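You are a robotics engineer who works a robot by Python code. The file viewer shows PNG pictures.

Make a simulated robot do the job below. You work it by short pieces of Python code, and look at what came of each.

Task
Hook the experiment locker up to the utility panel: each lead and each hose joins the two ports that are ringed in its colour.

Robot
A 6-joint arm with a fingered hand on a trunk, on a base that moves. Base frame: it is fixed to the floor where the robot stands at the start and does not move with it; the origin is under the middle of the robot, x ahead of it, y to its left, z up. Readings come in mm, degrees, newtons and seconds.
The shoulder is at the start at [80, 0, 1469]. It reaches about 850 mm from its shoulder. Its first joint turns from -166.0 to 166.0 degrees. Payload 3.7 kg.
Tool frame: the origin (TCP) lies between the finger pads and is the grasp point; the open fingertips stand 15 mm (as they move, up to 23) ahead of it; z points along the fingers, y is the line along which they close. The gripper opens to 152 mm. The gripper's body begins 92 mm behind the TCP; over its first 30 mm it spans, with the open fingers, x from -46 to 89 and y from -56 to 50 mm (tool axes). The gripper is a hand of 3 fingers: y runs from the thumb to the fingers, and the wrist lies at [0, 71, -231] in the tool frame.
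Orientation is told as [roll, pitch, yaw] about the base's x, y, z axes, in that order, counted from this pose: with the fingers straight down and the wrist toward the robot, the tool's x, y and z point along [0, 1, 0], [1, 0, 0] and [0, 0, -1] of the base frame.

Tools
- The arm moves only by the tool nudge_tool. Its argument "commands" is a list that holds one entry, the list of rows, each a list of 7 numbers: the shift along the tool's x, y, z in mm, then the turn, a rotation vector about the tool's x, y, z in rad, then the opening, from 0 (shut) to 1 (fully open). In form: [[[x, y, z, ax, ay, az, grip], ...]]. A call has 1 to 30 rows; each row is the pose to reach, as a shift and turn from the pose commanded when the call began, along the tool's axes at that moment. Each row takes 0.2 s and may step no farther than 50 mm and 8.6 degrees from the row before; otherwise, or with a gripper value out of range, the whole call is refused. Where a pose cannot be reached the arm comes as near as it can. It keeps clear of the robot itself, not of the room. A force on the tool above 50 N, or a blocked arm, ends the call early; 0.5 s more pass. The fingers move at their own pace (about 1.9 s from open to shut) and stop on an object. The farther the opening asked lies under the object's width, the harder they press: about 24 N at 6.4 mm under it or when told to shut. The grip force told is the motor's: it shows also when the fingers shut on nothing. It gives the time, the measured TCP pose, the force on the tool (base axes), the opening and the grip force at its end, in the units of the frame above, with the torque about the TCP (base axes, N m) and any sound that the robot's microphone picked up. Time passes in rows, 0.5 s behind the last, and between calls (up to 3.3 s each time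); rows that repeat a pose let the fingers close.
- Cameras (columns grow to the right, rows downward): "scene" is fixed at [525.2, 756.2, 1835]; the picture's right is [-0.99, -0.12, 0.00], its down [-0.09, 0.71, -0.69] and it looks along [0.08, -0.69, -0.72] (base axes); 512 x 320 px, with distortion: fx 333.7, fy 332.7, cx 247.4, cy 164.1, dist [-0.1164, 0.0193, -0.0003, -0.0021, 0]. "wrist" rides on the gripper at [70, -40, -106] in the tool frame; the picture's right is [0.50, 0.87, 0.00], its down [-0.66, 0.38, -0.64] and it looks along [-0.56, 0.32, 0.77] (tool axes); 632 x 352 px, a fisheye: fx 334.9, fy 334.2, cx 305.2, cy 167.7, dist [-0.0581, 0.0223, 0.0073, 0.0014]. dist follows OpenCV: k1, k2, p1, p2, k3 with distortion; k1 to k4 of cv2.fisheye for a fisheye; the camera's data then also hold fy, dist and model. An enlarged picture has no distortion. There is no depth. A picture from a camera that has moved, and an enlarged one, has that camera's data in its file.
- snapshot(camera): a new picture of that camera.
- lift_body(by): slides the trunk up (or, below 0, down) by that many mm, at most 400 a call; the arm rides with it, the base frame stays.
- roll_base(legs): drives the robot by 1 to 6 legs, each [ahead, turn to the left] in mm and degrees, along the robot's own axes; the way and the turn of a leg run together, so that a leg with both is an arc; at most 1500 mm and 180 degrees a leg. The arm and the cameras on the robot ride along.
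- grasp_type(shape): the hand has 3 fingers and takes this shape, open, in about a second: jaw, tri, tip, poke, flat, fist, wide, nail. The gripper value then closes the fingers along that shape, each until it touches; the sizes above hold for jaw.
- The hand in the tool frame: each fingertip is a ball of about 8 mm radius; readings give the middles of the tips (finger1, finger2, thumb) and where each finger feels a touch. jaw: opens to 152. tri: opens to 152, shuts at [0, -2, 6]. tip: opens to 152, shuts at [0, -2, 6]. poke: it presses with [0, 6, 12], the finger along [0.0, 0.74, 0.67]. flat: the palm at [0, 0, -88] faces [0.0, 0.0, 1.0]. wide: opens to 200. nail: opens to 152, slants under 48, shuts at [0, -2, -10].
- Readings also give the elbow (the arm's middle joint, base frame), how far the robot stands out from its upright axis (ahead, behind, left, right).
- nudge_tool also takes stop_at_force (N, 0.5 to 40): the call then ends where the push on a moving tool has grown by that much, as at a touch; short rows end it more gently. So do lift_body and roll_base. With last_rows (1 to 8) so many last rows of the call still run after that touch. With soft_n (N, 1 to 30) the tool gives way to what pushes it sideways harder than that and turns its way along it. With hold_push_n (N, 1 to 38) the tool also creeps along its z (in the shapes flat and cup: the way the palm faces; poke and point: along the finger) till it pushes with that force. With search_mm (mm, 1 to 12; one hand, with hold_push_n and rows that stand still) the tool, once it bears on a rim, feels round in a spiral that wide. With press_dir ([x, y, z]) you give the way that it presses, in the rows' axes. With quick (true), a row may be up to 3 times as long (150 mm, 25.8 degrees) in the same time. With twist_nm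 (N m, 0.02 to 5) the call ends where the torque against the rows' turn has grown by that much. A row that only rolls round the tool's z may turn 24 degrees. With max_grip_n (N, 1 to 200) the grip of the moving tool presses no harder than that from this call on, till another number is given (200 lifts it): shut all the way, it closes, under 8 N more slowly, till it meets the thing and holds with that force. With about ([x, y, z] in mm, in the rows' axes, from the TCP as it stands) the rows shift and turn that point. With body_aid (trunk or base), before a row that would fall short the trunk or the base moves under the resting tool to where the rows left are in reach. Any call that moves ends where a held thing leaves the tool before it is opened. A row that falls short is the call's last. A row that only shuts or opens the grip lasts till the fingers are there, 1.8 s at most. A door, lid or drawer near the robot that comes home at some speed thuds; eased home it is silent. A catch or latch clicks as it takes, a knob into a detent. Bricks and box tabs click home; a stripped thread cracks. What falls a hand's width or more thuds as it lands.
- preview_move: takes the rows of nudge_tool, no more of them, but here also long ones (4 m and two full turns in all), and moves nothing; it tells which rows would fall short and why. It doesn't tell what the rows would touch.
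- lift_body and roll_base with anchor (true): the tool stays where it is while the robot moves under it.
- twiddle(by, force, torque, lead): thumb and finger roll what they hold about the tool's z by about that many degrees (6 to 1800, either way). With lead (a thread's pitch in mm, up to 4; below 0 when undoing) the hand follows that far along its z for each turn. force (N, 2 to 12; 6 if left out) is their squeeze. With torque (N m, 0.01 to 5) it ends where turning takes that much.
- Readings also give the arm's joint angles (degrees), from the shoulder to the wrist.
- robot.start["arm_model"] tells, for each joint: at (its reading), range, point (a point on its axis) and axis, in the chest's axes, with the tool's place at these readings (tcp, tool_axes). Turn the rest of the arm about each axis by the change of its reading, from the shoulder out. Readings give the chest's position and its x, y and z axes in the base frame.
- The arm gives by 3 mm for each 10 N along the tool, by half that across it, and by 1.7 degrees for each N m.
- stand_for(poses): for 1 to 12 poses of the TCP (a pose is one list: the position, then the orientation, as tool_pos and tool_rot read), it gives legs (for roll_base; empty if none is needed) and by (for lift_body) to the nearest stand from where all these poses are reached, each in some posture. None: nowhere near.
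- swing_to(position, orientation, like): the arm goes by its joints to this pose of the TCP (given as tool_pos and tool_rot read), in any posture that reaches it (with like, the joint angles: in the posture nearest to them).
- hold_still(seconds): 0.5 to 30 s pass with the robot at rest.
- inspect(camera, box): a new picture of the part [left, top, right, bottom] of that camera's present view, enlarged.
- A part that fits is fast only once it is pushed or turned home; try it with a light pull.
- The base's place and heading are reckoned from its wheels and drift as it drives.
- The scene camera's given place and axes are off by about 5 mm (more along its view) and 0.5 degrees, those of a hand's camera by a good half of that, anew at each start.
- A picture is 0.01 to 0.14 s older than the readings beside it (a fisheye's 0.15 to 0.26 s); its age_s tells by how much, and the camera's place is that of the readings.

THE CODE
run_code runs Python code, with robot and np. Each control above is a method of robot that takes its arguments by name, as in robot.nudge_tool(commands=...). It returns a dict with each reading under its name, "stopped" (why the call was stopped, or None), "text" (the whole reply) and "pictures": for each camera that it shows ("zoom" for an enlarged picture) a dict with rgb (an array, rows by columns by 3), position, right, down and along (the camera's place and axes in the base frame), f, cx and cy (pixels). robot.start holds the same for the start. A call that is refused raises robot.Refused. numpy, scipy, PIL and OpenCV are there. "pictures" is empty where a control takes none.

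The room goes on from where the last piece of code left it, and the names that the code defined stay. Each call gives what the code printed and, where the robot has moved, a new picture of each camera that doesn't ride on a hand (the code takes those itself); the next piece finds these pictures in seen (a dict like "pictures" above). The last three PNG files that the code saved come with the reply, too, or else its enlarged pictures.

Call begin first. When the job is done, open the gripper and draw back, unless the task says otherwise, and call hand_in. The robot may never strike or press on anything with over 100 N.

Request:
begin()

```text
The code runs in /workdir/runs/start0.
time_s: 0.0
tool_pos: [329.3, 0.2, 799.0]
tool_rot: [-0.1, 0.1, 0.0]
contact_force: [-0.4, 0.4, -0.1]
ft_torque: [0.0, 0.02, -0.01]
gripper_width: 152.0
grip_force: 0.1
shape: jaw
fingertips: [[73.5, 41.8, 6.4], [-72.9, 42.2, 5.5], [0.4, -84.3, 5.7]]
joint angles: [0.0, 7.6, 0.0, 65.6, 0.0, -113.2, 0.0]
elbow: [159.1, -1.1, 1133.0]
trunk travel left (down, up): [-829.0, 11.0]
robot x, y, heading: [-0.8, 1.6, 0.2]
stands out: [451.0, 268.0, 304.0, 304.0]
chest position: [0.2, 0.7, 1472.7]
chest axes: [[1.0, 0.0, 0.0], [0.0, 1.0, 0.0], [0.0, 0.0, 1.0]]
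at 0 s; pictures: scene
```

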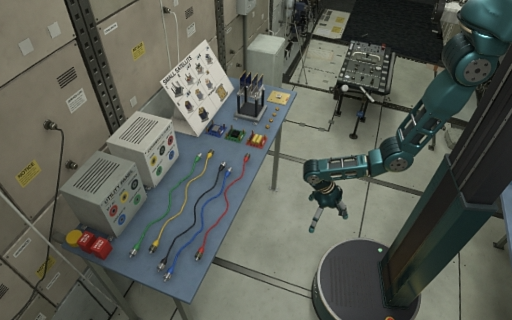

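```python
import json
print({k:v for k,v in robot.start.items() if k not in ('pictures',)})
from PIL import Image
def save(p,name,scale=1):
    im=Image.fromarray(p['rgb'])
    if scale!=1: im=im.resize((int(im.width*scale),int(im.height*scale)),Image.LANCZOS)
    im.save(name)
r=robot.inspect(camera='scene',box=[50,100,200,250]); z1=r['pictures']['zoom']; save(z1,'z1.png')
print({k:v for k,v in z1.items() if k!='rgb'}, z1['rgb'].shape)
r=robot.inspect(camera='scene',box=[110,130,270,290]); z2=r['pictures']['zoom']; save(z2,'z2.png')
r=robot.snapshot(camera='wrist'); w=r['pictures']['wrist']; save(w,'w.png',2)
print({k:v for k,v in w.items() if k!='rgb'})
```

```text
{'stopped': None, 'text': 'time_s: 0.0\ntool_pos: [329.3, 0.2, 799.0]\ntool_rot: [-0.1, 0.1, 0.0]\ncontact_force: [-0.4, 0.4, -0.1]\nft_torque: [0.0, 0.02, -0.01]\ngripper_width: 152.0\ngrip_force: 0.1\nshape: jaw\nfingertips: [[73.5, 41.8, 6.4], [-72.9, 42.2, 5.5], [0.4, -84.3, 5.7]]\njoint angles: [0.0, 7.6, 0.0, 65.6, 0.0, -113.2, 0.0]\nelbow: [159.1, -1.1, 1133.0]\ntrunk travel left (down, up): [-829.0, 11.0]\nrobot x, y, heading: [-0.8, 1.6, 0.2]\nstands out: [451.0, 268.0, 304.0, 304.0]\nchest position: [0.2, 0.7, 1472.7]\nchest axes: [[1.0, 0.0, 0.0], [0.0, 1.0, 0.0], [0.0, 0.0, 1.0]]', 'time_s': 0.0, 'tool_pos': [329.3, 0.2, 799.0], 'tool_rot': [-0.1, 0.1, 0.0], 'contact_force': [-0.4, 0.4, -0.1], 'ft_torque': [0.0, 0.02, -0.01], 'gripper_width': 152.0, 'grip_force': 0.1, 'shape': 'jaw', 'fingertips': [[73.5, 41.8, 6.4], [-72.9, 42.2, 5.5], [0.4, -84.3, 5.7]], 'joint angles': [0.0, 7.6, 0.0, 65.6, 0.0, -113.2, 0.0], 'elbow': [159.1, -1.1, 1133.0], 'trunk travel left (down, up)': [-829.0, 11.0], 'robot x, y, heading': [-0.8, 1.6, 0.2], 'stands out': [451.0, 268.0, 304.0, 304.0], 'chest position': [0.2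, 0.7, 1472.7], 'chest axes': [[1.0, 0.0, 0.0], [0.0, 1.0, 0.0], [0.0, 0.0, 1.0]], 'arm_model': {'at': [0.0, 7.58, 0.0, 65.62, -0.01, -113.19, -0.01], 'range': [[-164.0, 164.0], [-66.0, 124.0], [0.0, 0.0], [2.0, 147.0], [-164.0, 164.0], [-115.0, 55.0], [-172.0, 172.0]], 'point': [[80.0, 0.0, 94.3], [80.0, 0.0, -3.9], [93.5, 0.0, -105.4], [159.8, 0.0, -337.6], [229.8, 0.0, -395.4], [400.1, 0.0, -446.9], [355.1, 0.0, -500.5]], 'axis': [[0.0, 0.0, -1.0], [0.0, -1.0, 0.0], [0.0, 0.0, 0.0], [0.0, -1.0, 0.0], [0.9573, 0.0, -0.2891], [0.0001, -1.0, 0.0002], [-0.6427, -0.0002, -0.7661]], 'slides': [False, False, False, False, False, False, False], 'tcp': [329.5, 0.0, -677.5], 'tool_axes': [[-0.0001, 1.0, -0.0001], [1.0, 0.0001, 0.0001], [0.0001, -0.0001, -1.0]]}}
{'position': array([ 525.2,  756.2, 1835. ]), 'right': array([-0.9927, -0.1204,  0.    ]), 'down': array([-0.0866,  0.7138, -0.695 ]), 'along': array([ 0.0837, -0.6899, -0.719 ]), 'f': 677.4, 'cx': 513.9, 'cy': 136.2, 'age_s': 0.084} (320, 512, 3)
{'position': array([289.2,  71.1, 906.7]), 'right': array([0.8661, 0.4999, 0.    ]), 'down': array([ 0.3826, -0.6628,  0.6436]), 'along': array([ 0.3218, -0.5574, -0.7654]), 'f': 334.9, 'cx': 305.2, 'cy': 167.7, 'fy': 334.2, 'dist': array([-0.0581,  0.0223,  0.0073,  0.0014]), 'model': 'fisheye', 'age_s': 0.183}
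at 0 s; pictures: z1.png, z2.png, w.png
```

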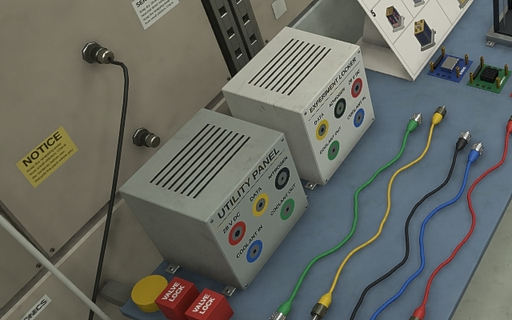

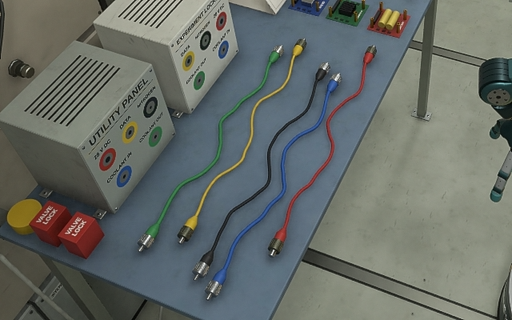

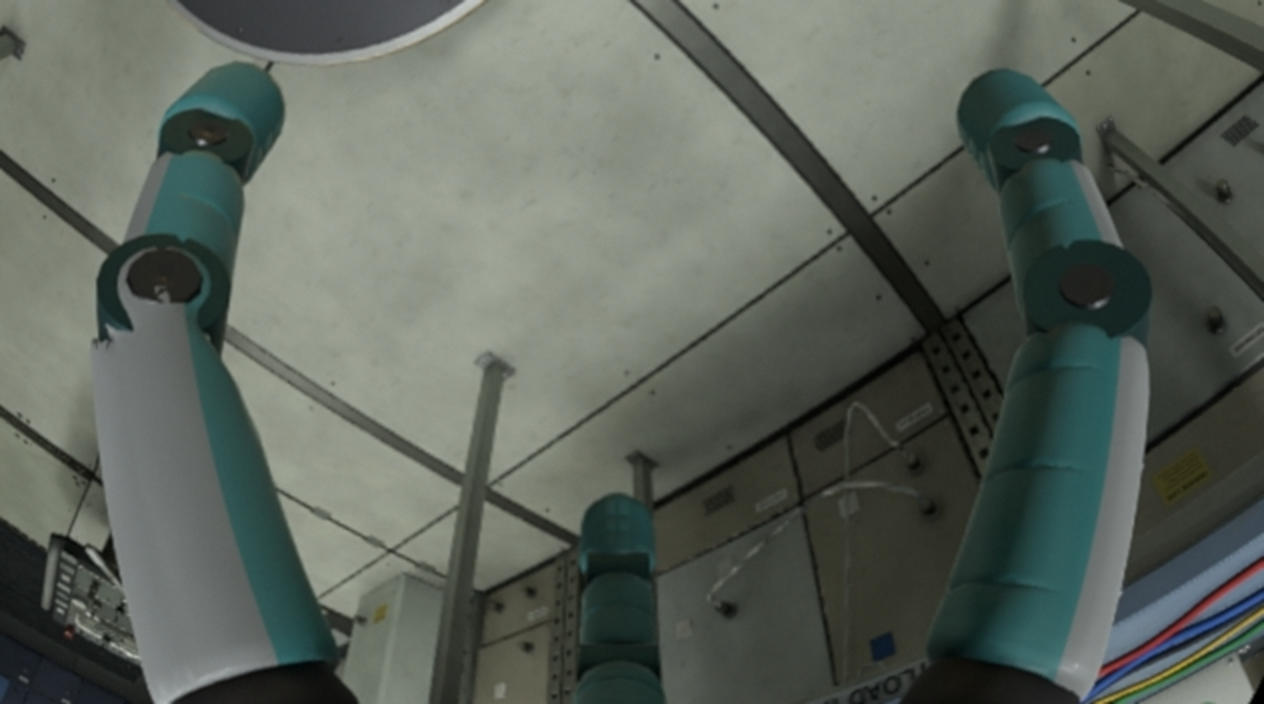

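```python
def zoom(box,name=None,cam='scene',scale=2):
    r=robot.inspect(camera=cam,box=box); z=r['pictures']['zoom']
    if name: save(z,name,scale)
    return z
za=zoom([85,170,170,235],'z1.png')
zb=zoom([115,125,200,190],'z2.png')
zc=zoom([120,230,215,290],'z3.png')
for z in (za,zb,zc): print({k:v for k,v in z.items() if k!='rgb'}, z['rgb'].shape)
```

```text
{'position': array([ 525.2,  756.2, 1835. ]), 'right': array([-0.9927, -0.1204,  0.    ]), 'down': array([-0.0866,  0.7138, -0.695 ]), 'along': array([ 0.0837, -0.6899, -0.719 ]), 'f': 1581.1, 'cx': 836.7, 'cy': -28.1, 'age_s': 0.084} (320, 512, 3)
{'position': array([ 525.2,  756.2, 1835. ]), 'right': array([-0.9927, -0.1204,  0.    ]), 'down': array([-0.0866,  0.7138, -0.695 ]), 'along': array([ 0.0837, -0.6899, -0.719 ]), 'f': 1607.9, 'cx': 694.7, 'cy': 192.3, 'age_s': 0.084} (320, 512, 3)
{'position': array([ 525.2,  756.2, 1835. ]), 'right': array([-0.9927, -0.1204,  0.    ]), 'down': array([-0.0866,  0.7138, -0.695 ]), 'along': array([ 0.0837, -0.6899, -0.719 ]), 'f': 1664.4, 'cx': 664.7, 'cy': -331.4, 'age_s': 0.084} (320, 512, 3)
at 0 s; pictures: z1.png, z2.png, z3.png
```

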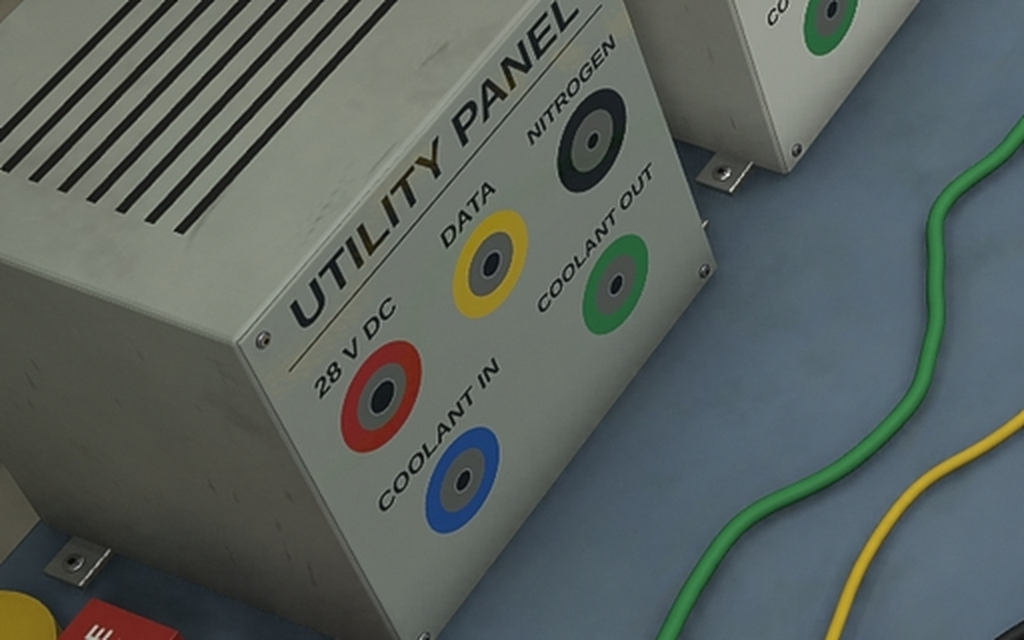

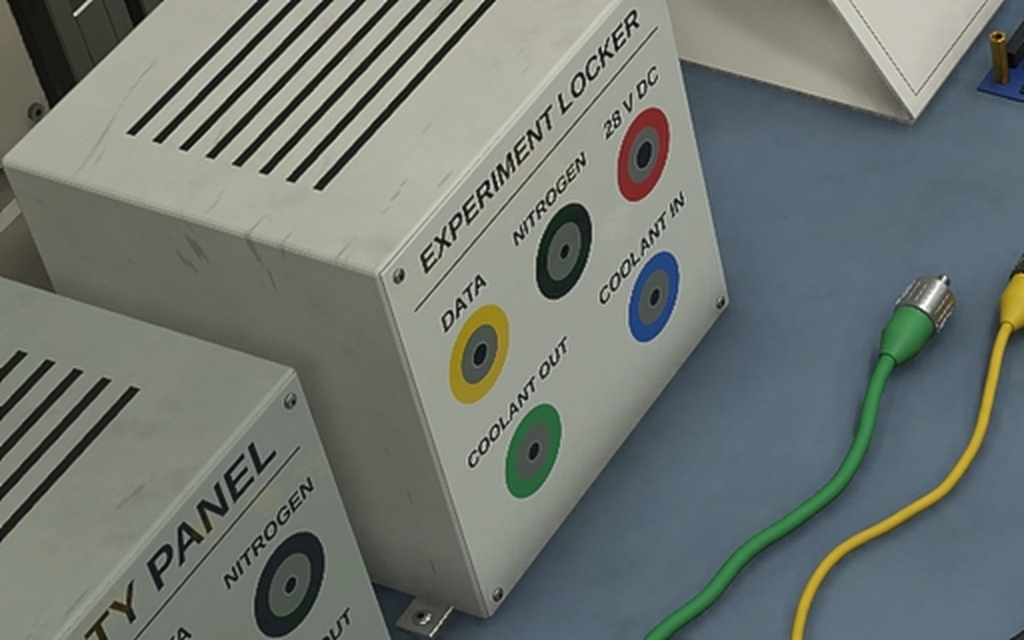

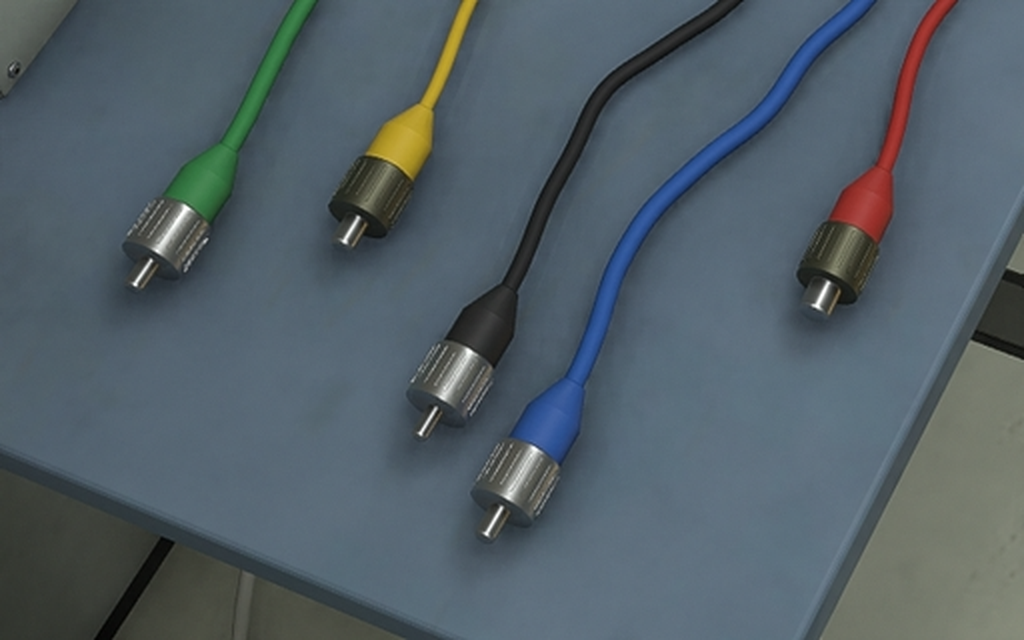

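```python
import cv2
from scipy.spatial.transform import Rotation as Rot
np.set_printoptions(precision=1,suppress=True,linewidth=160)
def camR(p): 
    M=np.array([p['right'],p['down'],p['along']],float).T
    U,_,Vt=np.linalg.svd(M); return U@Vt
def Kmat(p): return np.array([[p['f'],0,p['cx']],[0,p.get('fy',p['f']),p['cy']],[0,0,1.]])
def ray(p,uv):
    uv=np.array(uv,float).reshape(-1,1,2)
    if p.get('model')=='fisheye':
        n=cv2.fisheye.undistortPoints(uv,Kmat(p),np.array(p['dist'],float)).reshape(-1,2)
    elif p.get('dist') is not None:
        n=cv2.undistortPoints(uv,Kmat(p),np.array(p['dist'],float)).reshape(-1,2)
    else:
        n=(uv.reshape(-1,2)-[p['cx'],p['cy']])/p['f']
    d=np.c_[n,np.ones(len(n))]@camR(p).T
    d/=np.linalg.norm(d,axis=1)[:,None]
    return d[0] if len(d)==1 else d
def proj(p,X):
    X=np.array(X,float).reshape(-1,3)
    c=(X-p['position'])@camR(p)
    if p.get('model')=='fisheye':
        uv=cv2.fisheye.projectPoints(c.reshape(-1,1,3),np.zeros(3),np.zeros(3),Kmat(p),np.array(p['dist'],float))[0].reshape(-1,2)
    elif p.get('dist') is not None:
        uv=cv2.projectPoints(c,np.zeros(3),np.zeros(3),Kmat(p),np.array(p['dist'],float))[0].reshape(-1,2)
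    else: uv=c[:,:2]/c[:,2:]*p['f']+[p['cx'],p['cy']]
    return uv[0] if len(uv)==1 else uv
def onplane(p,uv,P0,n):
    d=ray(p,uv); n=np.array(n,float); o=np.array(p['position'],float)
    t=((np.array(P0)-o)@n)/(d@n)
    return o+(t[...,None]*d if np.ndim(t) else t*d)
def onz(p,uv,z): return onplane(p,uv,[0,0,z],[0,0,1])
def tri(obs):
    A=np.zeros((3,3));b=np.zeros(3)
    for p,uv in obs:
        d=ray(p,uv);M=np.eye(3)-np.outer(d,d);A+=M;b+=M@p['position']
    X=np.linalg.solve(A,b)
    return X,[float(np.linalg.norm(np.cross(X-p['position'],ray(p,uv)))) for p,uv in obs]
R0=np.array([[0,1,0],[1,0,0],[0,0,-1.]]).T
def rpy2R(rpy): return Rot.from_euler('xyz',rpy,degrees=True).as_matrix()@R0
def R2rpy(R): return Rot.from_matrix(R@R0.T).as_euler('xyz',degrees=True)
s0=robot.start['pictures']['scene']
print({k:v for k,v in s0.items() if k!='rgb'})
print('leg foot',onz(s0,(275,190),0))
for z in (700,750,800,850,900):
    print(z,[onz(s0,uv,z) for uv in [(190,300),(296,93),(45,237),(279,127)]])
save(s0,'s.png',3)
```

```text
{'position': array([ 525.2,  756.2, 1835. ]), 'right': array([-1. , -0.1,  0. ]), 'down': array([-0.1,  0.7, -0.7]), 'along': array([ 0.1, -0.7, -0.7]), 'f': 333.7, 'cx': 247.4, 'cy': 164.1, 'fy': 332.7, 'dist': array([-0.1,  0. , -0. , -0. ,  0. ]), 'model': 'radial', 'age_s': 0.084}
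leg foot [ 512.5 -772.7    0. ]
700 [array([774.5, 339.7, 700. ]), array([ 438.3, -961.3,  700. ]), array([1421.9,  175.9,  700. ]), array([ 523.5, -626.4,  700. ])]
750 [array([763.6, 358.1, 750. ]), array([ 442.1, -885.7,  750. ]), array([1382.4,  201.5,  750. ]), array([ 523.6, -565.5,  750. ])]
800 [array([752.6, 376.4, 800. ]), array([ 446., -810.,  800.]), array([1342.9,  227.1,  800. ]), array([ 523.7, -504.5,  800. ])]
850 [array([741.6, 394.8, 850. ]), array([ 449.8, -734.3,  850. ]), array([1303.4,  252.6,  850. ]), array([ 523.7, -443.6,  850. ])]
900 [array([730.6, 413.1, 900. ]), array([ 453.6, -658.7,  900. ]), array([1263.9,  278.2,  900. ]), array([ 523.8, -382.7,  900. ])]
at 0 s; pictures: s.png
```

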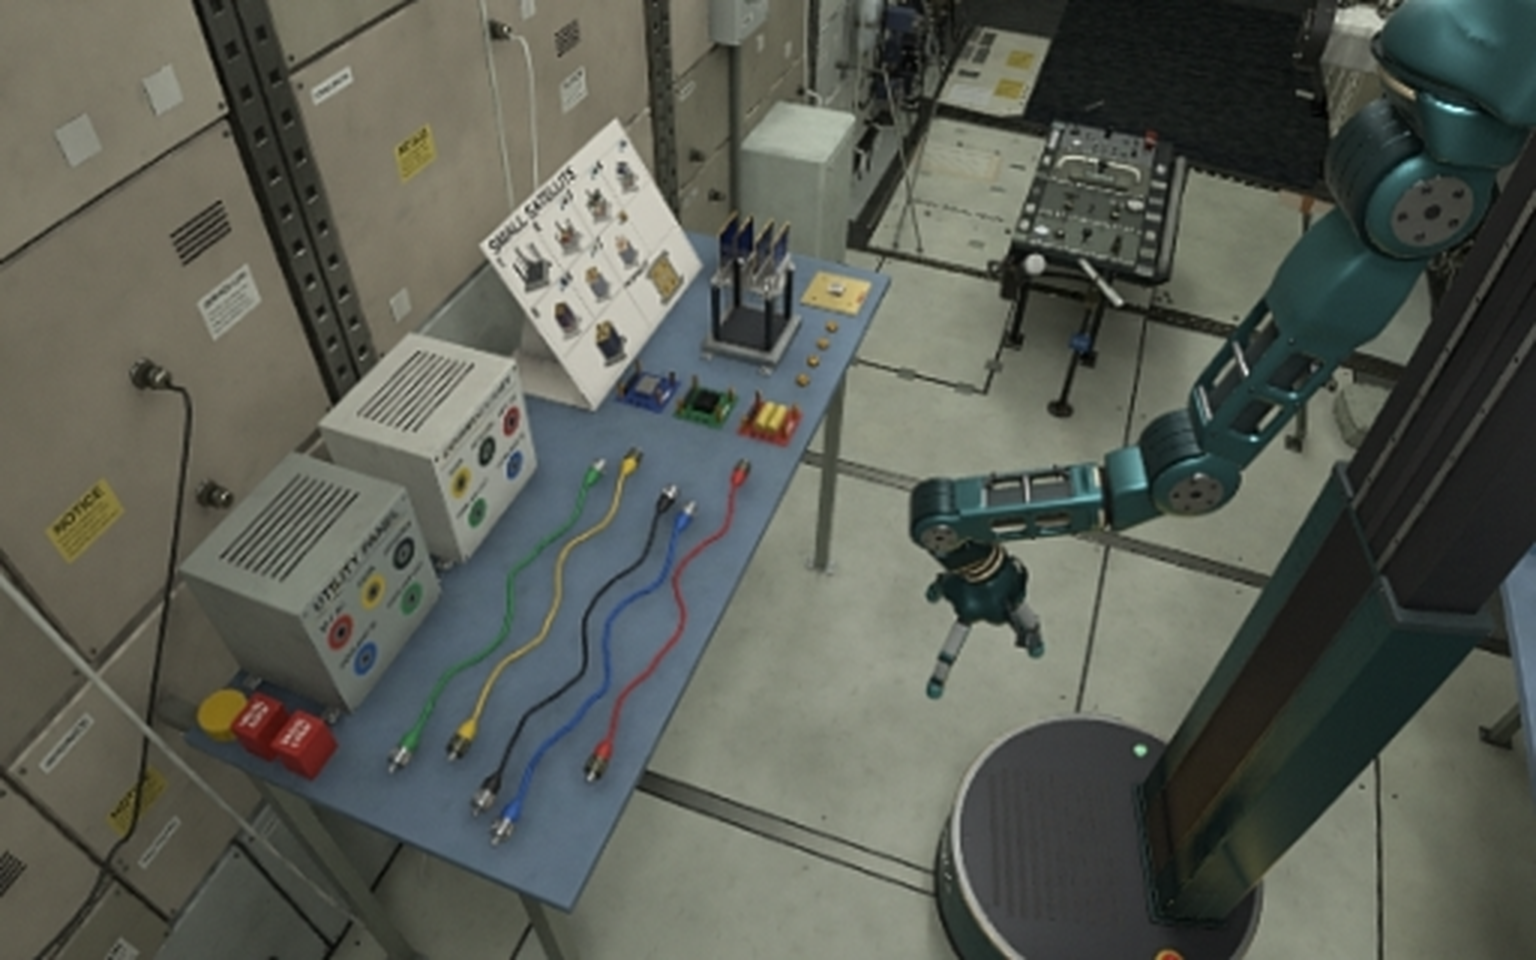

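```python
AM=robot.start['arm_model']
S=dict(robot.start)
def upd(r):
    global S
    for k,v in r.items():
        if k not in('pictures',): S[k]=v
    return r
def pose(): return np.array(S['tool_pos'],float), rpy2R(S['tool_rot'])
def brief(r):
    print({k:r[k] for k in ('stopped','tool_pos','tool_rot','contact_force','ft_torque','gripper_width','grip_force','joint angles') if k in r})
    known={'stopped','text','pictures','time_s','tool_pos','tool_rot','contact_force','ft_torque','gripper_width','grip_force','joint angles','shape','elbow','trunk travel left (down, up)','robot x, y, heading','stands out','chest position','chest axes'}
    print('   ',{k:v for k,v in r.items() if k not in known})
r=upd(robot.nudge_tool(commands=[[[0,10*i,-40*i,0,0,0,1] for i in range(1,7)]])); print(r['text'])
for g in (0.5,0.25,0.14,0.0):
    r=upd(robot.nudge_tool(commands=[[[0,0,0,0,0,0,g]]*3])); print(g,r['gripper_width'],r['fingertips'],r['grip_force'])
    if g==0.14:
        w=robot.snapshot(camera='wrist')['pictures']['wrist']; save(w,'w.png',2)
        z=zoom([270,130,380,230],'z1.png')
```

```text
time_s: 1.4
tool_pos: [331.3, 0.6, 803.0]
tool_rot: [-0.1, 0.1, 0.0]
contact_force: [0.4, -0.1, 0.2]
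ft_torque: [0.03, -0.01, 0.04]
gripper_width: 152.0
grip_force: 0.0
shape: jaw
fingertips: [[73.5, 41.8, 6.4], [-72.9, 42.2, 5.5], [0.4, -84.3, 5.7]]
joint angles: [0.0, 7.7, 0.0, 66.5, 0.0, -114.1, 0.0]
elbow: [159.1, -1.1, 1133.0]
out of reach, approached as far as the arm can: row 1 (row 1: joint 5 at its end (1 is at the shoulder); short by 35.0 mm and 0.0 degrees)
joints allow a turn about the tool's z of: [170.0, -170.0]
trunk travel left (down, up): [-829.0, 11.0]
robot x, y, heading: [-0.8, 1.6, 0.2]
stands out: [453.0, 268.0, 304.0, 304.0]
chest position: [0.4, 0.7, 1472.7]
chest axes: [[1.0, 0.0, -0.0001], [0.0, 1.0, 0.0], [0.0001, 0.0, 1.0]]
0.5 74.3 [[39.5, 23.4, 5.4], [-39.2, 22.4, 6.1], [-0.2, -45.9, 5.4]] 0.0
0.25 38.7 [[23.3, 14.0, 7.0], [-22.1, 14.4, 5.7], [-0.4, -27.0, 5.3]] 0.0
0.14 21.8 [[15.8, 9.5, 6.3], [-15.7, 9.2, 6.1], [-0.5, -19.2, 5.6]] 0.0
0.0 0.1 [[4.8, 3.0, 5.9], [-5.5, 3.0, 6.5], [-0.6, -5.8, 5.6]] 24.2
at 8 s; pictures: scene, w.png, z1.png
```

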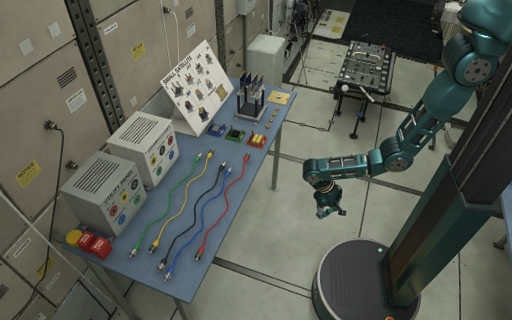

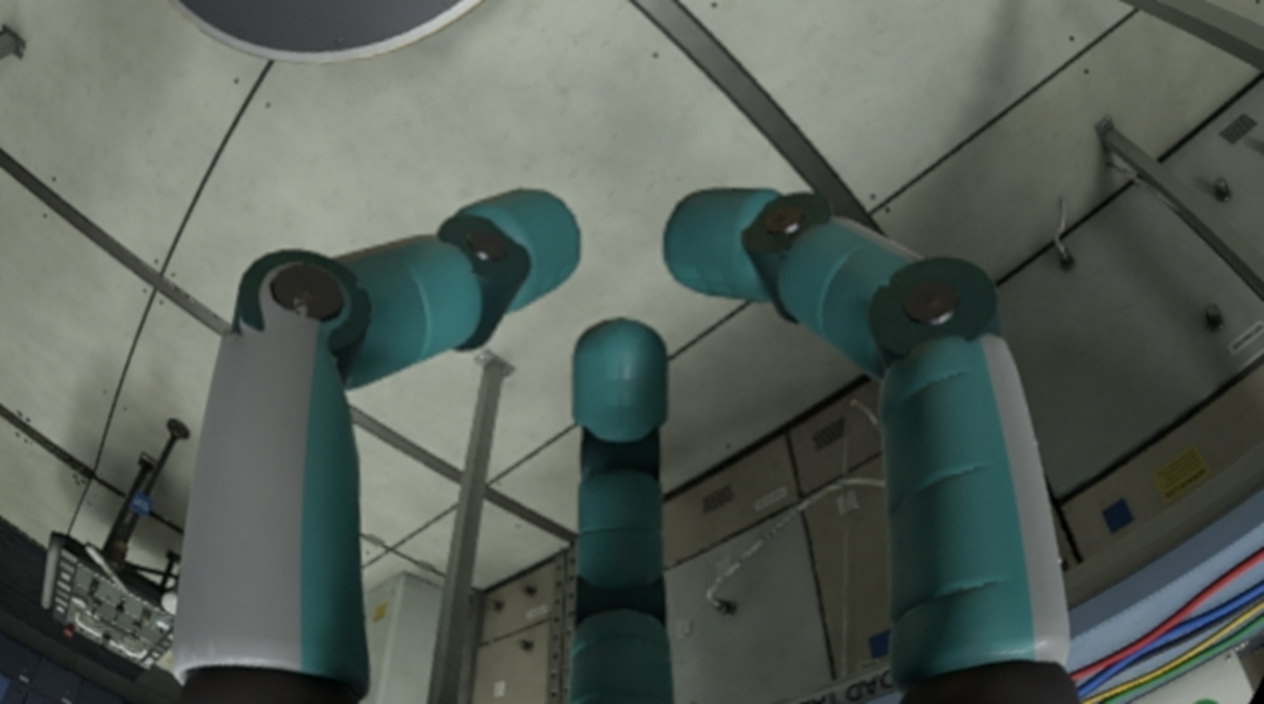

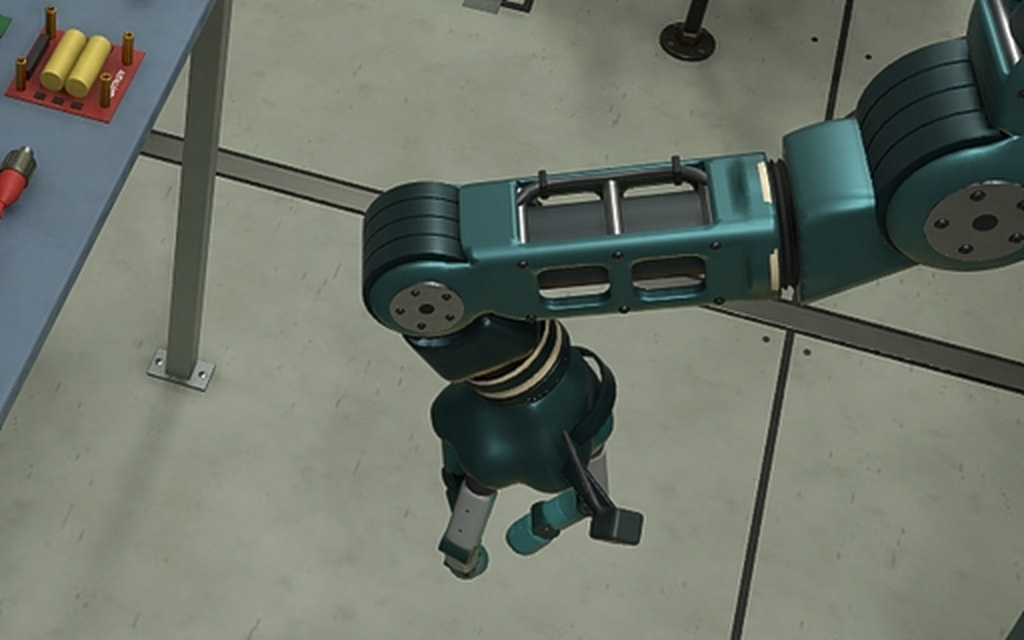

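```python
CAMP=np.array([70,-40,-106.])
def toolcam(p,S_=None):
    t,R=pose()
    q=dict(p); q['position']=R.T@(p['position']-t)
    for k in('right','down','along'): q[k]=R.T@p[k]
    return q
wt=toolcam(w); print(wt['position'],np.round(camR(wt),3).tolist())
for nm,uv,off in [('j2cap',(307,290),10),('j3cap',(485,245),9),('tip',(538,237),0),('j2 mid',(300,310),0),('base',(270,670),0)]:
    print(nm,onplane(wt,np.array(uv)/2,[off,0,0],[1,0,0]))
print(proj(wt,[[15.8, 9.5, 6.3], [-15.7, 9.2, 6.1], [-0.5, -19.2, 5.6]])*2)
JI=[0,1,3,4,5,6]
Jp=np.array(AM['point'])[JI]; Ja=np.array(AM['axis'])[JI]; Jat=np.array(AM['at'])[JI]; Jr=np.array(AM['range'])[JI]
Ja=Ja/np.linalg.norm(Ja,axis=1)[:,None]
Rt0=np.array(AM['tool_axes']).T; 
def fk(q,full=False):
    R=np.eye(3);t=np.zeros(3);pts=[];axs=[]
    for i in range(6):
        pts.append(R@Jp[i]+t);axs.append(R@Ja[i])
        Ri=Rot.from_rotvec(Ja[i]*np.radians(q[i]-Jat[i])).as_matrix()
        t=t+R@(Jp[i]-Ri@Jp[i]);R=R@Ri
    if full: return R@np.array(AM['tcp'])+t,R@Rt0,np.array(pts),np.array(axs)
    return R@np.array(AM['tcp'])+t,R@Rt0
def ik1(p,R,q0,iters=60):
    q=np.array(q0,float)
    for k in range(iters):
        t,Rc,pts,axs=fk(q,True)
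        e=np.r_[p-t,300*Rot.from_matrix(R@Rc.T).as_rotvec()]
        if np.linalg.norm(e)<0.05: return q,True
        J=np.array([np.r_[np.cross(axs[i],t-pts[i]),300*axs[i]] for i in range(6)]).T
        dq=np.degrees(np.linalg.solve(J.T@J+25*np.eye(6),J.T@e))
        m=np.abs(dq).max()
        if m>25: dq*=25/m
        q=q+dq
    return q,False
def wrapq(q): return (q+180)%360-180
def margin(q): return np.minimum(q-Jr[:,0],Jr[:,1]-q).min()
def ikall(p,R):
    out=[]
    for j5 in(0,90,-90,179):
      for j6 in(-60,30):
        q,ok=ik1(p,R,[-np.degrees(np.arctan2(p[1],p[0]-80)),20,70,j5,j6,0]); q=wrapq(q)
        if ok and not any(np.abs(wrapq(q-o)).max()<2 for o in out): out.append(q)
    return sorted(out,key=lambda q:-margin(q))
def chest(): return np.array(S['chest position']),np.array(S['chest axes']).T
def tochest(p,R):
    c,C=chest(); return C.T@(np.array(p)-c),C.T@R
def curq(): return np.array(S['joint angles'])[JI]
print(fk(curq())[0]+chest()[0],S['tool_pos'])
```

```text
[  69.8  -39.6 -105.8] [[0.5, -0.663, -0.557], [0.866, 0.382, 0.322], [-0.001, -0.644, 0.765]]
j2cap [ 10.  -50.2 -41.3]
j3cap [  9.  -28.3 -13.1]
tip [  0.  -16.4  11.5]
j2 mid [  0.  -51.4 -35.1]
base [  0.  -39.1 -86.2]
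[[687.7 247.3]
 [607.6 350.4]
 [521.5 248.5]]
[331.5   0.7 799. ] [331.0, 0.6, 803.1]
at 8 s; pictures: none, as the robot has not moved
```

```python
zt=800
A=onz(za,np.array((412,660))/2,zt); B=onz(za,np.array((716,268))/2,zt); C=onz(zb,np.array((490,618))/2,zt); D=onz(zb,np.array((730,303))/2,zt)
print(A,B,C,D)
l=(B-D);l/=np.linalg.norm(l); n=np.array([l[1],-l[0],0]); print(np.round(l,3).tolist(),np.degrees(np.arctan2(n[1],n[0])))
def nl(P): return np.array([P@n,P@l,P[2]])
PU={'red':(381,397),'yellow':(490,264),'black':(592,141),'blue':(462,481),'green':(615,285)}
PL={'yellow':(479,354),'black':(563,251),'red':(644,154),'green':(533,451),'blue':(654,297)}
for k,uv in PU.items(): print('U',k,nl(onplane(za,np.array(uv)/2,B,n)))
for k,uv in PL.items(): print('L',k,nl(onplane(zb,np.array(uv)/2,C,n)))
print('top',nl(onplane(zb,np.array((378,272))/2,C,n)), 'corners',[nl(x) for x in (A,B,C,D)])
for k,uv in {'green':(168,235),'yellow':(372,197),'black':(450,382),'blue':(517,478),'red':(838,262)}.items(): print(k,nl(onz(zc,np.array(uv)/2,zt+10)))
for k,uv in {'green':(277,52),'yellow':(302,45),'black':(325,69),'blue':(335,79),'red':(372,52)}.items(): print(k,nl(onz(z2,uv,zt+10)))
print('edge',nl(onz(s0,(190,302),zt)),nl(onz(s0,(296,93),zt)))
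```

```text
[1068.5  189.1  800. ] [1016.8   -3.8  800. ] [1002.8  -56.8  800. ] [ 952.3 -252.2  800. ]
[0.251, 0.968, 0.0] -14.555863978415584
U red [985.1 415.7 920.6]
U yellow [985.1 352.2 921.1]
U black [985.1 288.7 921. ]
U blue [985.1 401.2 849.1]
U green [985.1 303.1 849.9]
L yellow [984.9 160.  922.4]
L black [984.9  96.9 923.1]
L red [984.9  32.5 922.8]
L green [984.9 145.5 851. ]
L blue [984.9  47.1 851.3]
top [ 984.9  198.8 1002.6] corners [array([986.7, 451.6, 800. ]), array([985.1, 251.9, 800. ]), array([984.9, 197. , 800. ]), array([985.1,  -4.7, 800. ])]
green [892.8 481.1 810. ]
yellow [836.3 443.4 810. ]
black [775.1 492.  810. ]
blue [737.3 512.6 810. ]
red [676.4 406.7 810. ]
green [896.2 -24.8 810. ]
yellow [853.4 -66.2 810. ]
black [773.  -15.9 810. ]
blue [740.3   3.7 810. ]
red [ 695.9 -103.6  810. ]
edge [630.8 559.3 800. ] [ 635.2 -671.9  800. ]
at 8 s; pictures: none, as the robot has not moved
```

```python
ez=np.array([0,0,1.])
def W(a,b,c): return a*n+b*l+c*ez
TOP={'f1':np.array([0.866025,0.5,0]),'th':np.array([0,-1.,0]),'f2':np.array([-0.866025,0.5,0])}
def gR(a,theta,top='f1',roll=0):
    a=np.array(a,float);a[2]=0;a/=np.linalg.norm(a);th=np.radians(theta)
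    z=np.cos(th)*a-np.sin(th)*ez; u=np.sin(th)*a+np.cos(th)*ez
    ut=TOP[top]; zt_=np.array([0,0,1.])
    R=np.array([u,np.cross(z,u),z]).T@np.array([ut,np.cross(zt_,ut),zt_])
    return R@Rot.from_rotvec([0,0,np.radians(roll)]).as_matrix()
Cb=np.array([n,l,ez]).T
def test(nb,lb,zc_,top,show=True):
    c=W(nb,lb,zc_);res=[]
    for nm,p,a,th in [('Lg',W(893,475,815),l,30),('Lb',W(737,505,815),l,30),('Lr',W(676,400,815),l,30),('Rg',W(896,-20,815),-l,30),('Rr',W(696,-100,815),-l,30),
        ('Ur30',W(965,415,921),n,30),('Ub30',W(965,401,850),n,30),('Lr30',W(965,32,921),n,30),('Lb30',W(965,47,850),n,30),('Ur0',W(965,415,921),n,5),('Lb0',W(965,47,850),n,5)]:
        s=ikall(Cb.T@(p-c),Cb.T@gR(a,th,top))
        res.append((nm,[(np.round(q).astype(int).tolist(),int(margin(q))) for q in s if margin(q)>0]))
    return res
for nb,zc_ in((300,1450),(350,1450),(350,1350)):
  for top in('f1','th'):
    print(nb,zc_,top)
    for x in test(nb,220,zc_,top): print('   ',x)
```

```text
300 1450 f1
    ('Lg', [])
    ('Lb', [])
    ('Lr', [([0, 24, 28, 30, -92, -59], 23)])
    ('Rg', [])
    ('Rr', [([28, 6, 57, -34, -18, 131], 40), ([28, 6, 57, 146, 18, -49], 18)])
    ('Ur30', [([-18, 25, 55, 35, -40, 40], 52), ([-18, 25, 55, -145, 40, -140], 14)])
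    ('Ub30', [])
    ('Lr30', [([32, 44, 17, 55, -64, -18], 15)])
    ('Lb30', [])
    ('Ur0', [([-20, 30, 21, -46, 22, 107], 19), ([-20, 30, 21, 134, -22, -73], 18), ([-20, 37, 6, -34, 28, 94], 4)])
    ('Lb0', [])
300 1450 th
    ('Lg', [])
    ('Lb', [])
    ('Lr', [])
    ('Rg', [])
    ('Rr', [])
    ('Ur30', [])
    ('Ub30', [])
    ('Lr30', [])
    ('Lb30', [])
    ('Ur0', [])
    ('Lb0', [])
350 1450 f1
    ('Lg', [])
    ('Lb', [])
    ('Lr', [([0, 10, 52, 30, -100, -54], 14)])
    ('Rg', [])
    ('Rr', [([34, -2, 67, -21, -18, 114], 57), ([34, -2, 66, 159, 18, -66], 4)])
    ('Ur30', [([-21, 15, 70, 30, -44, 48], 68), ([-21, 15, 70, -150, 44, -132], 11)])
    ('Ub30', [([-19, 20, 45, 48, -29, 25], 43), ([-19, 20, 45, -132, 29, -155], 16)])
    ('Lr30', [([35, 26, 51, 50, -77, -6], 38)])
    ('Lb30', [])
    ('Ur0', [([-23, 14, 50, 103, -13, -39], 47), ([-23, 14, 50, -77, 13, 141], 31)])
    ('Lb0', [])
350 1450 th
    ('Lg', [])
    ('Lb', [])
    ('Lr', [])
    ('Rg', [])
    ('Rr', [])
    ('Ur30', [([-33, 20, 40, -137, -51, -37], 27), ([-33, 20, 40, 43, 51, 143], 3)])
    ('Ub30', [])
    ('Lr30', [([32, 19, 42, 137, -50, 37], 26), ([32, 19, 42, -43, 50, -143], 4)])
    ('Lb30', [])
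    ('Ur0', [])
    ('Lb0', [])
350 1350 f1
    ('Lg', [])
    ('Lb', [([-16, 16, 67, 42, -109, -29], 6)])
    ('Lr', [])
    ('Rg', [([8, 21, 58, -38, -43, 143], 29), ([8, 21, 58, 142, 43, -37], 11)])
    ('Rr', [([34, -8, 97, -9, -40, 102], 50)])
    ('Ur30', [([-21, 14, 93, 22, -64, 60], 51)])
    ('Ub30', [([-19, 13, 79, 28, -51, 50], 64), ([-19, 13, 79, -152, 51, -130], 4)])
    ('Lr30', [([35, 24, 78, 48, -93, 13], 22)])
    ('Lb30', [([34, 23, 64, 49, -82, 3], 33)])
    ('Ur0', [([-23, 7, 83, 29, -26, 37], 63), ([-23, 7, 83, -151, 26, -143], 13)])
    ('Lb0', [([37, 22, 44, 74, -67, -38], 41)])
350 1350 th
    ('Lg', [])
    ('Lb', [([-9, 10, 54, 103, -86, 63], 28)])
    ('Lr', [([13, -2, 69, 94, -105, 69], 9)])
    ('Rg', [])
    ('Rr', [([18, 3, 63, -107, -78, -63], 36)])
    ('Ur30', [([-33, 11, 78, -110, -35, -73], 54), ([-33, 11, 78, 70, 35, 107], 20)])
    ('Ub30', [([-31, 14, 57, -131, -42, -47], 33), ([-31, 14, 57, 49, 42, 133], 12)])
    ('Lr30', [([32, 10, 79, 110, -34, 72], 53), ([32, 10, 79, -70, 34, -108], 21)])
    ('Lb30', [([30, 13, 59, 132, -41, 46], 32), ([30, 13, 59, -48, 41, -134], 13)])
    ('Ur0', [([-33, 21, 37, -152, -74, -29], 11)])
    ('Lb0', [])
at 8 s; pictures: none, as the robot has not moved
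```

```python
def q7(q): return [float(x) for x in (q[0],q[1],0,q[2],q[3],q[4],q[5])]
def sols(p,R): return [(np.round(q,0).tolist(),int(margin(q))) for q in ikall(*tochest(p,R)) if margin(q)>-5]
def grip(g,nrows=1,**kw):
    return upd(robot.nudge_tool(commands=[[[0,0,0,0,0,0,g]]*nrows],**kw))
G=0.3
r=grip(G)
p=np.array([560,0,1060.]);R=gR([1,0,0],45)
print(sols(p,R))
q=ikall(*tochest(p,R))[0]
r=upd(robot.swing_to(position=p.tolist(),orientation=R2rpy(R).tolist(),like=q7(q)));print(r['text'])
def wsnap(name='w.png',scale=2):
    w=robot.snapshot(camera='wrist')['pictures']['wrist']; w['tool']=pose()
    if name: save(w,name,scale)
    return w
w=wsnap()
```

```text
[([10.0, 12.0, 109.0, 38.0, -103.0, 51.0], 12)]
time_s: 11.4
tool_pos: [559.8, -0.8, 1060.7]
tool_rot: [40.8, -20.7, -68.1]
contact_force: [0.5, -0.2, -1.1]
ft_torque: [-0.02, -0.01, 0.03]
gripper_width: 44.6
grip_force: 0.1
shape: jaw
fingertips: [[27.9, 14.8, 5.8], [-27.3, 15.2, 5.7], [-0.2, -30.5, 5.8]]
joint angles: [10.1, 11.9, 0.0, 108.6, 38.0, -101.9, 50.7]
elbow: [181.6, -17.5, 1143.7]
trunk travel left (down, up): [-829.0, 11.0]
robot x, y, heading: [-0.8, 1.6, 0.2]
stands out: [600.0, 268.0, 304.0, 304.0]
chest position: [0.3, 0.7, 1472.7]
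chest axes: [[1.0, 0.0, -0.0001], [0.0, 1.0, 0.0], [0.0001, 0.0, 1.0]]
at 11 s; pictures: scene, w.png
```

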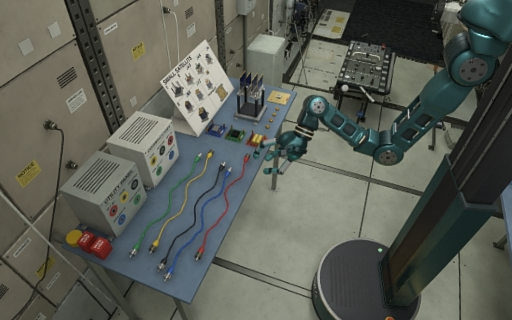

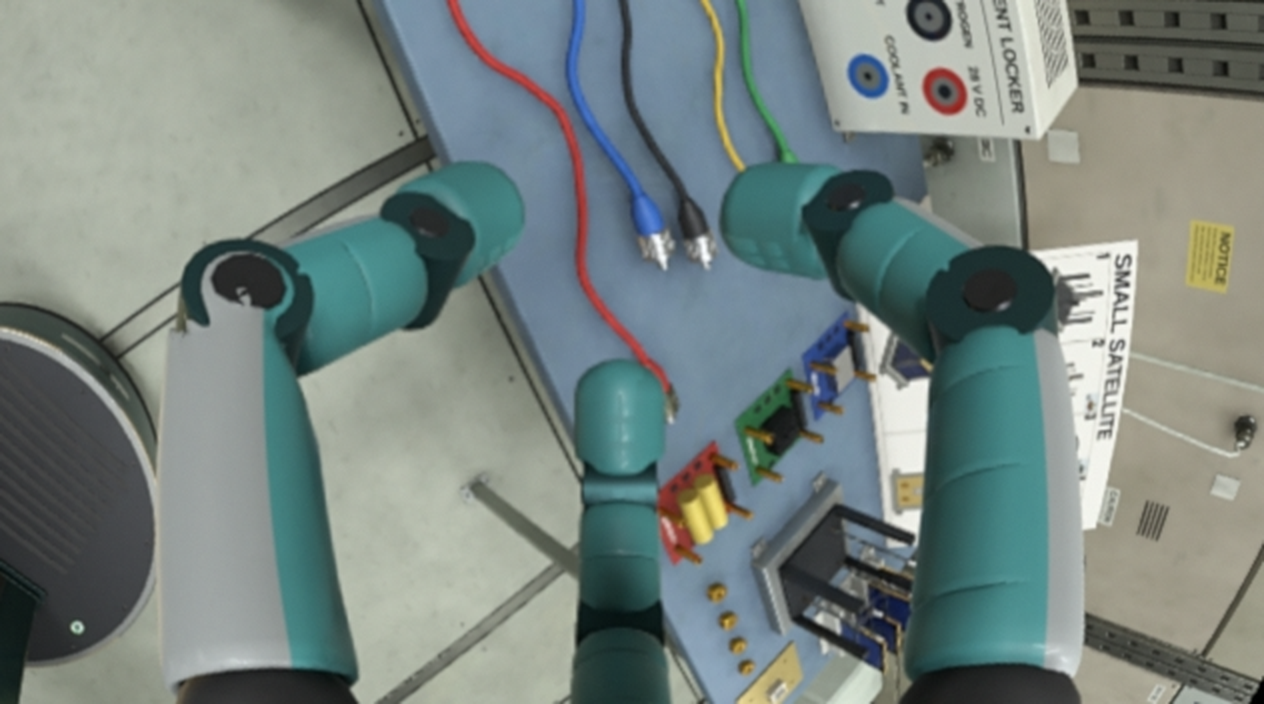

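```python
for k,uv in {'blue':(868,76),'red':(944,91),'black':(929,16)}.items():
    X,e=tri([(w,(np.array(uv)-0.5)/2),(zb,(np.array(PL[k])-0.5)/2)]);print(k,nl(X),e)
X,e=tri([(w,np.array((655,245))/2),(z2,(335,79))]);print(nl(X),e)
X,e=tri([(w,np.array((699,246))/2),(z2,(325,69))]);print(nl(X),e)
```

```text
blue [960.9  77.6 884.4] [2.502215220965631, 2.502215220965506]
red [962.   62.8 951.9] [2.9007513970554513, 2.9007513970553678]
black [962.  124.4 952.6] [2.2317843319347634, 2.231784331934425]
[723.3  36.6 845.1] [3.2195180928662057, 3.2195180928661955]
[754.3  19.8 848.6] [2.1395932651219343, 2.1395932651219907]
at 11 s; pictures: none, as the robot has not moved
```

```python
r=upd(robot.roll_base(legs=[[0,24.5],[387,0],[0,-39.2]]));print(r['text'])
w=wsnap()
```

```text
time_s: 17.0
tool_pos: [892.1, 19.2, 1059.3]
tool_rot: [40.7, -20.8, -82.8]
contact_force: [-0.2, 0.7, -1.1]
ft_torque: [-0.01, -0.02, 0.03]
gripper_width: 44.6
grip_force: 0.0
shape: jaw
fingertips: [[27.9, 14.8, 5.8], [-27.3, 15.2, 5.7], [-0.2, -30.5, 5.8]]
joint angles: [9.9, 11.8, 0.0, 108.6, 37.8, -101.8, 50.6]
elbow: [523.6, 97.1, 1141.9]
trunk travel left (down, up): [-829.0, 11.0]
robot x, y, heading: [349.9, 159.8, -15.1]
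stands out: [599.0, 268.0, 304.0, 304.0]
chest position: [349.7, 161.3, 1473.5]
chest axes: [[0.9663, -0.2575, 0.0001], [0.2575, 0.9663, -0.0002], [0.0, 0.0002, 1.0]]
at 17 s; pictures: scene, w.png
```

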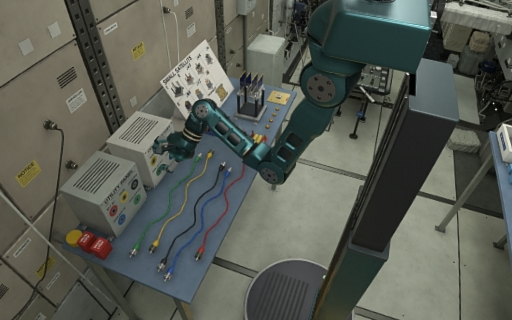

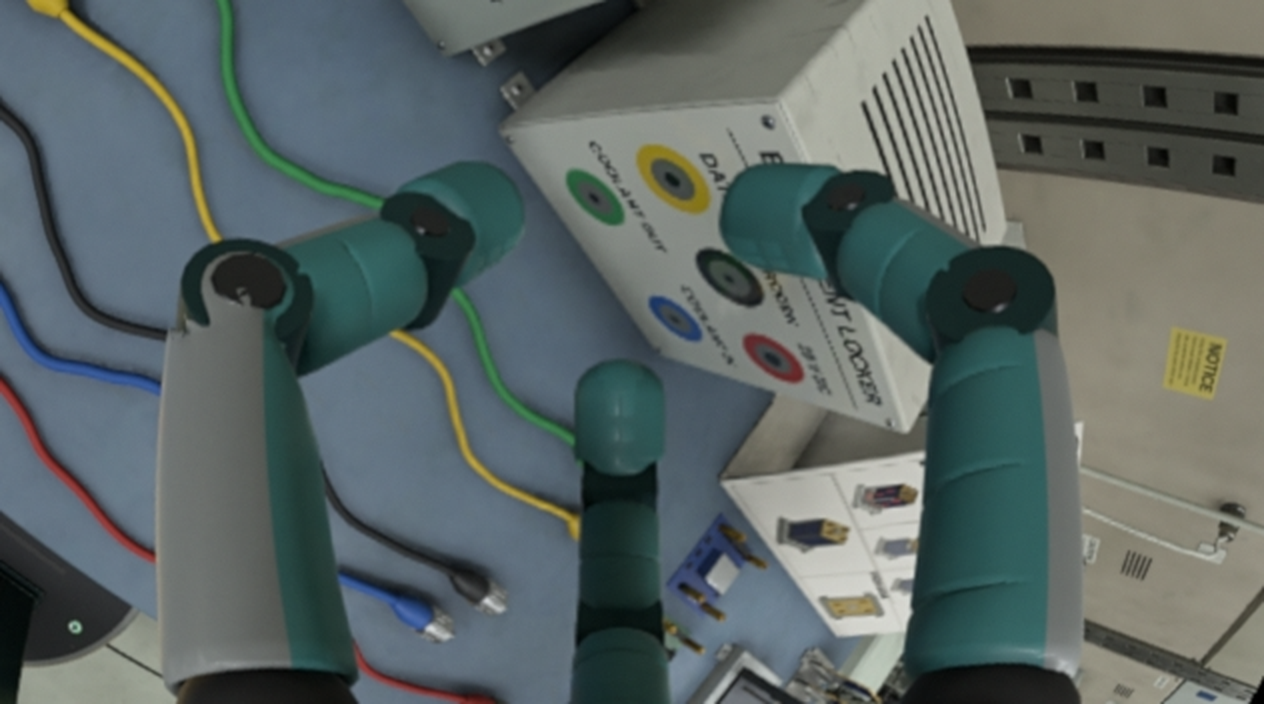

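```python
from scipy.spatial.transform import Slerp
ZT=835.; NP=961.
def qpath(ps,Rs,q0=None,dz=0):
    q=curq() if q0 is None else q0; out=[]
    for p,R in zip(ps,Rs):
        pc,Rc=tochest(p,R); q,ok=ik1(pc-[0,0,4+dz],Rc,q); out.append((q.copy(),ok))
    return out
def clear_pts(P,rad):
    N=np.array([nl(x) for x in P]); d=[]
    for (a,b,c),r in zip(N,rad):
        dt=np.hypot(max(0,620-a),max(0,c-ZT))
        db=np.linalg.norm([max(0,NP-a),max(0,25-b,b-475),max(0,c-ZT-197)])
        d.append(min(dt,db)-r)
    return np.array(d)
def armclear(q,dz=0):
    t,R,pts,_=fk(q,True);c,C=chest();c=c+[0,0,dz+4]
    P=[pts[2],(pts[2]+pts[4])/2,pts[4],pts[5],t+R@[0,0,-120],t+R@[75,-43,-112]]
    return clear_pts([C@x+c for x in P],[65,50,52,45,57,22])
def interp(p0,R0_,p1,R1,step=25,astep=5):
    rv=Rot.from_matrix(R0_.T@R1).as_rotvec()
    k=int(max(1,np.ceil(np.linalg.norm(p1-p0)/step),np.ceil(np.degrees(np.linalg.norm(rv))/astep)))
    return [p0+(p1-p0)*i/k for i in range(1,k+1)],[R0_@Rot.from_rotvec(rv*i/k).as_matrix() for i in range(1,k+1)]
def rows_for(ps,Rs,g,p0,R0_):
    return [[*map(float,R0_.T@(p-p0)),*map(float,Rot.from_matrix(R0_.T@R).as_rotvec()),float(g)] for p,R in zip(ps,Rs)]
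def check(ps,Rs,q0=None,dz=0):
    qs=qpath(ps,Rs,q0,dz)
    return dict(ok=all(o for _,o in qs),margin=round(min(margin(q) for q,_ in qs),1),clear=np.min([armclear(q,dz) for q,_ in qs],axis=0).round(),qend=qs[-1][0].round())
def move(p=None,R=None,g=None,step=25,astep=5,force=False,quiet=False,minclear=8,**kw):
    global G
    p0,R0_=pose(); p=p0 if p is None else np.array(p,float); R=R0_ if R is None else R
    if g is not None: G=g
    ps,Rs=interp(p0,R0_,p,R,step,astep)
    c=check(ps,Rs)
    if not force and(not c['ok'] or c['margin']<1 or c['clear'].min()<minclear): raise RuntimeError(f'check failed {c}')
    while ps:
        p0,R0_=pose()
        r=upd(robot.nudge_tool(commands=[rows_for(ps[:30],Rs[:30],G,p0,R0_)],**kw)); ps,Rs=ps[30:],Rs[30:]
        if r['stopped'] or 'out of reach' in r['text']: print('!!',r['text']); break
    if not quiet: status(r)
    return r
def status(r=None):
    r=r or S
    std=('time_s','tool_pos','tool_rot','contact_force','ft_torque','gripper_width','grip_force','shape','fingertips','joint angles','elbow','trunk travel','robot x','stands out','chest ','at ')
    ex=[x for x in r['text'].split('\n') if not x.startswith(std)]
    F=np.array(r['contact_force'])
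    print('nl',nl(np.array(r['tool_pos'])),'F',nl(F),'T',np.round(r['ft_torque'],2).tolist(),'w',r['gripper_width'],'gf',r['grip_force'],'q',curq().round(),'cz',S['chest position'][2],ex)
for l_,z_,yaw,th in[(200,1020,25,25),(330,1020,25,25),(430,1020,25,25),(100,1000,0,20)]:
    a=np.cos(np.radians(yaw))*n+np.sin(np.radians(yaw))*l
    print(sols(W(830,l_,z_),gR(a,th)))
```

```text
[([31.0, 9.0, 91.0, 53.0, -105.0, -4.0], 10)]
[([9.0, 1.0, 101.0, 51.0, -89.0, 10.0], 25)]
[([-10.0, 1.0, 101.0, 45.0, -76.0, 23.0], 39)]
[([39.0, 4.0, 90.0, 55.0, -85.0, -2.0], 29)]
at 17 s; pictures: none, as the robot has not moved
```

```python
def dirn(yaw): return np.cos(np.radians(yaw))*n+np.sin(np.radians(yaw))*l
def wz(box,name=None,scale=1):
    z=robot.inspect(camera='wrist',box=box)['pictures']['zoom']; z['tool']=pose()
    if name: save(z,name,scale)
    return z
def mosaic(ims,name,cols=2):
    ims=[i['rgb'] if isinstance(i,dict) else i for i in ims]
    h=max(i.shape[0] for i in ims);w_=max(i.shape[1] for i in ims);rows=-(-len(ims)//cols)
    M=np.zeros((h*rows,w_*cols,3),np.uint8)
    for k,i in enumerate(ims): M[k//cols*h:k//cols*h+i.shape[0],k%cols*w_:k%cols*w_+i.shape[1]]=i
    Image.fromarray(M).save(name)
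SV=[]
for n_,l_,z_,yaw,th in[(820,100,1000,0,20),(820,200,1010,20,20),(820,330,1010,20,20),(820,430,1010,20,20),(800,480,1000,0,25),(800,330,990,0,10)]:
    move(W(n_,l_,z_),gR(dirn(yaw),th),g=0.7)
    robot.hold_still(seconds=0.5)
    SV.append((wsnap(None),wz([190,40,430,180])))
mosaic([s[0] for s in SV],'w.png'); mosaic([s[1] for s in SV],'z1.png')
print({k:v for k,v in SV[0][1].items() if k!='rgb'},SV[0][1]['rgb'].shape)
```

```text
nl [ 819.4   98.7 1005. ] F [0.9 0.2 0.3] T [-0.01, 0.02, -0.01] w 105.3 gf 0.0 q [ 41.   3.  91.  56. -87.  -3.] cz 1473.2 ["joints allow a turn about the tool's z of: [150.0, -160.0]"]
nl [ 820.1  199.6 1009.1] F [-0.2  0.6  0.3] T [-0.01, -0.03, -0.04] w 105.3 gf 0.0 q [ 32.   4.  91.  56. -96.  -9.] cz 1473.2 ["joints allow a turn about the tool's z of: [180.0, -160.0]"]
nl [ 819.3  331.1 1009.9] F [-0.2  0.6  0.3] T [0.01, 0.03, -0.03] w 105.3 gf 0.1 q [  8.  -4. 100.  53. -78.   6.] cz 1472.8 ["joints allow a turn about the tool's z of: [130.0, -210.0]"]
nl [ 819.8  431.1 1009.9] F [-0.1  0.3 -0.6] T [0.03, 0.01, 0.03] w 105.3 gf 0.0 q [-12.  -4. 100.  46. -63.  20.] cz 1472.8 ["joints allow a turn about the tool's z of: [100.0, -230.0]"]
nl [802.2 479.1 998. ] F [ 0.4 -0.2  0.1] T [-0.04, 0.0, -0.01] w 105.3 gf 0.0 q [-37.  -2.  99.   9. -45.  73.] cz 1472.7 ["joints allow a turn about the tool's z of: [40.0, -300.0]"]
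nl [798.8 329.4 991.9] F [-0.1  0.2 -0.3] T [-0.01, -0.01, 0.01] w 105.3 gf 0.0 q [ -7. -15.  98.  53. -37.  10.] cz 1472.6 ["joints allow a turn about the tool's z of: [80.0, -240.0]"]
{'position': array([ 752.6,  -20. , 1079.2]), 'right': array([ 0.2, -0.6,  0.8]), 'down': array([-0.9, -0.5, -0.1]), 'along': array([ 0.5, -0.7, -0.6]), 'f': 785.5, 'cx': 301.6, 'cy': 469.7, 'age_s': 0.185, 'tool': (array([ 817.9, -110.4, 1005. ]), array([[ 0.4, -0.1,  0.9],
       [ 0.4, -0.9, -0.2],
       [ 0.8,  0.5, -0.3]]))} (632, 632, 3)
at 30 s; pictures: scene, w.png, z1.png
```

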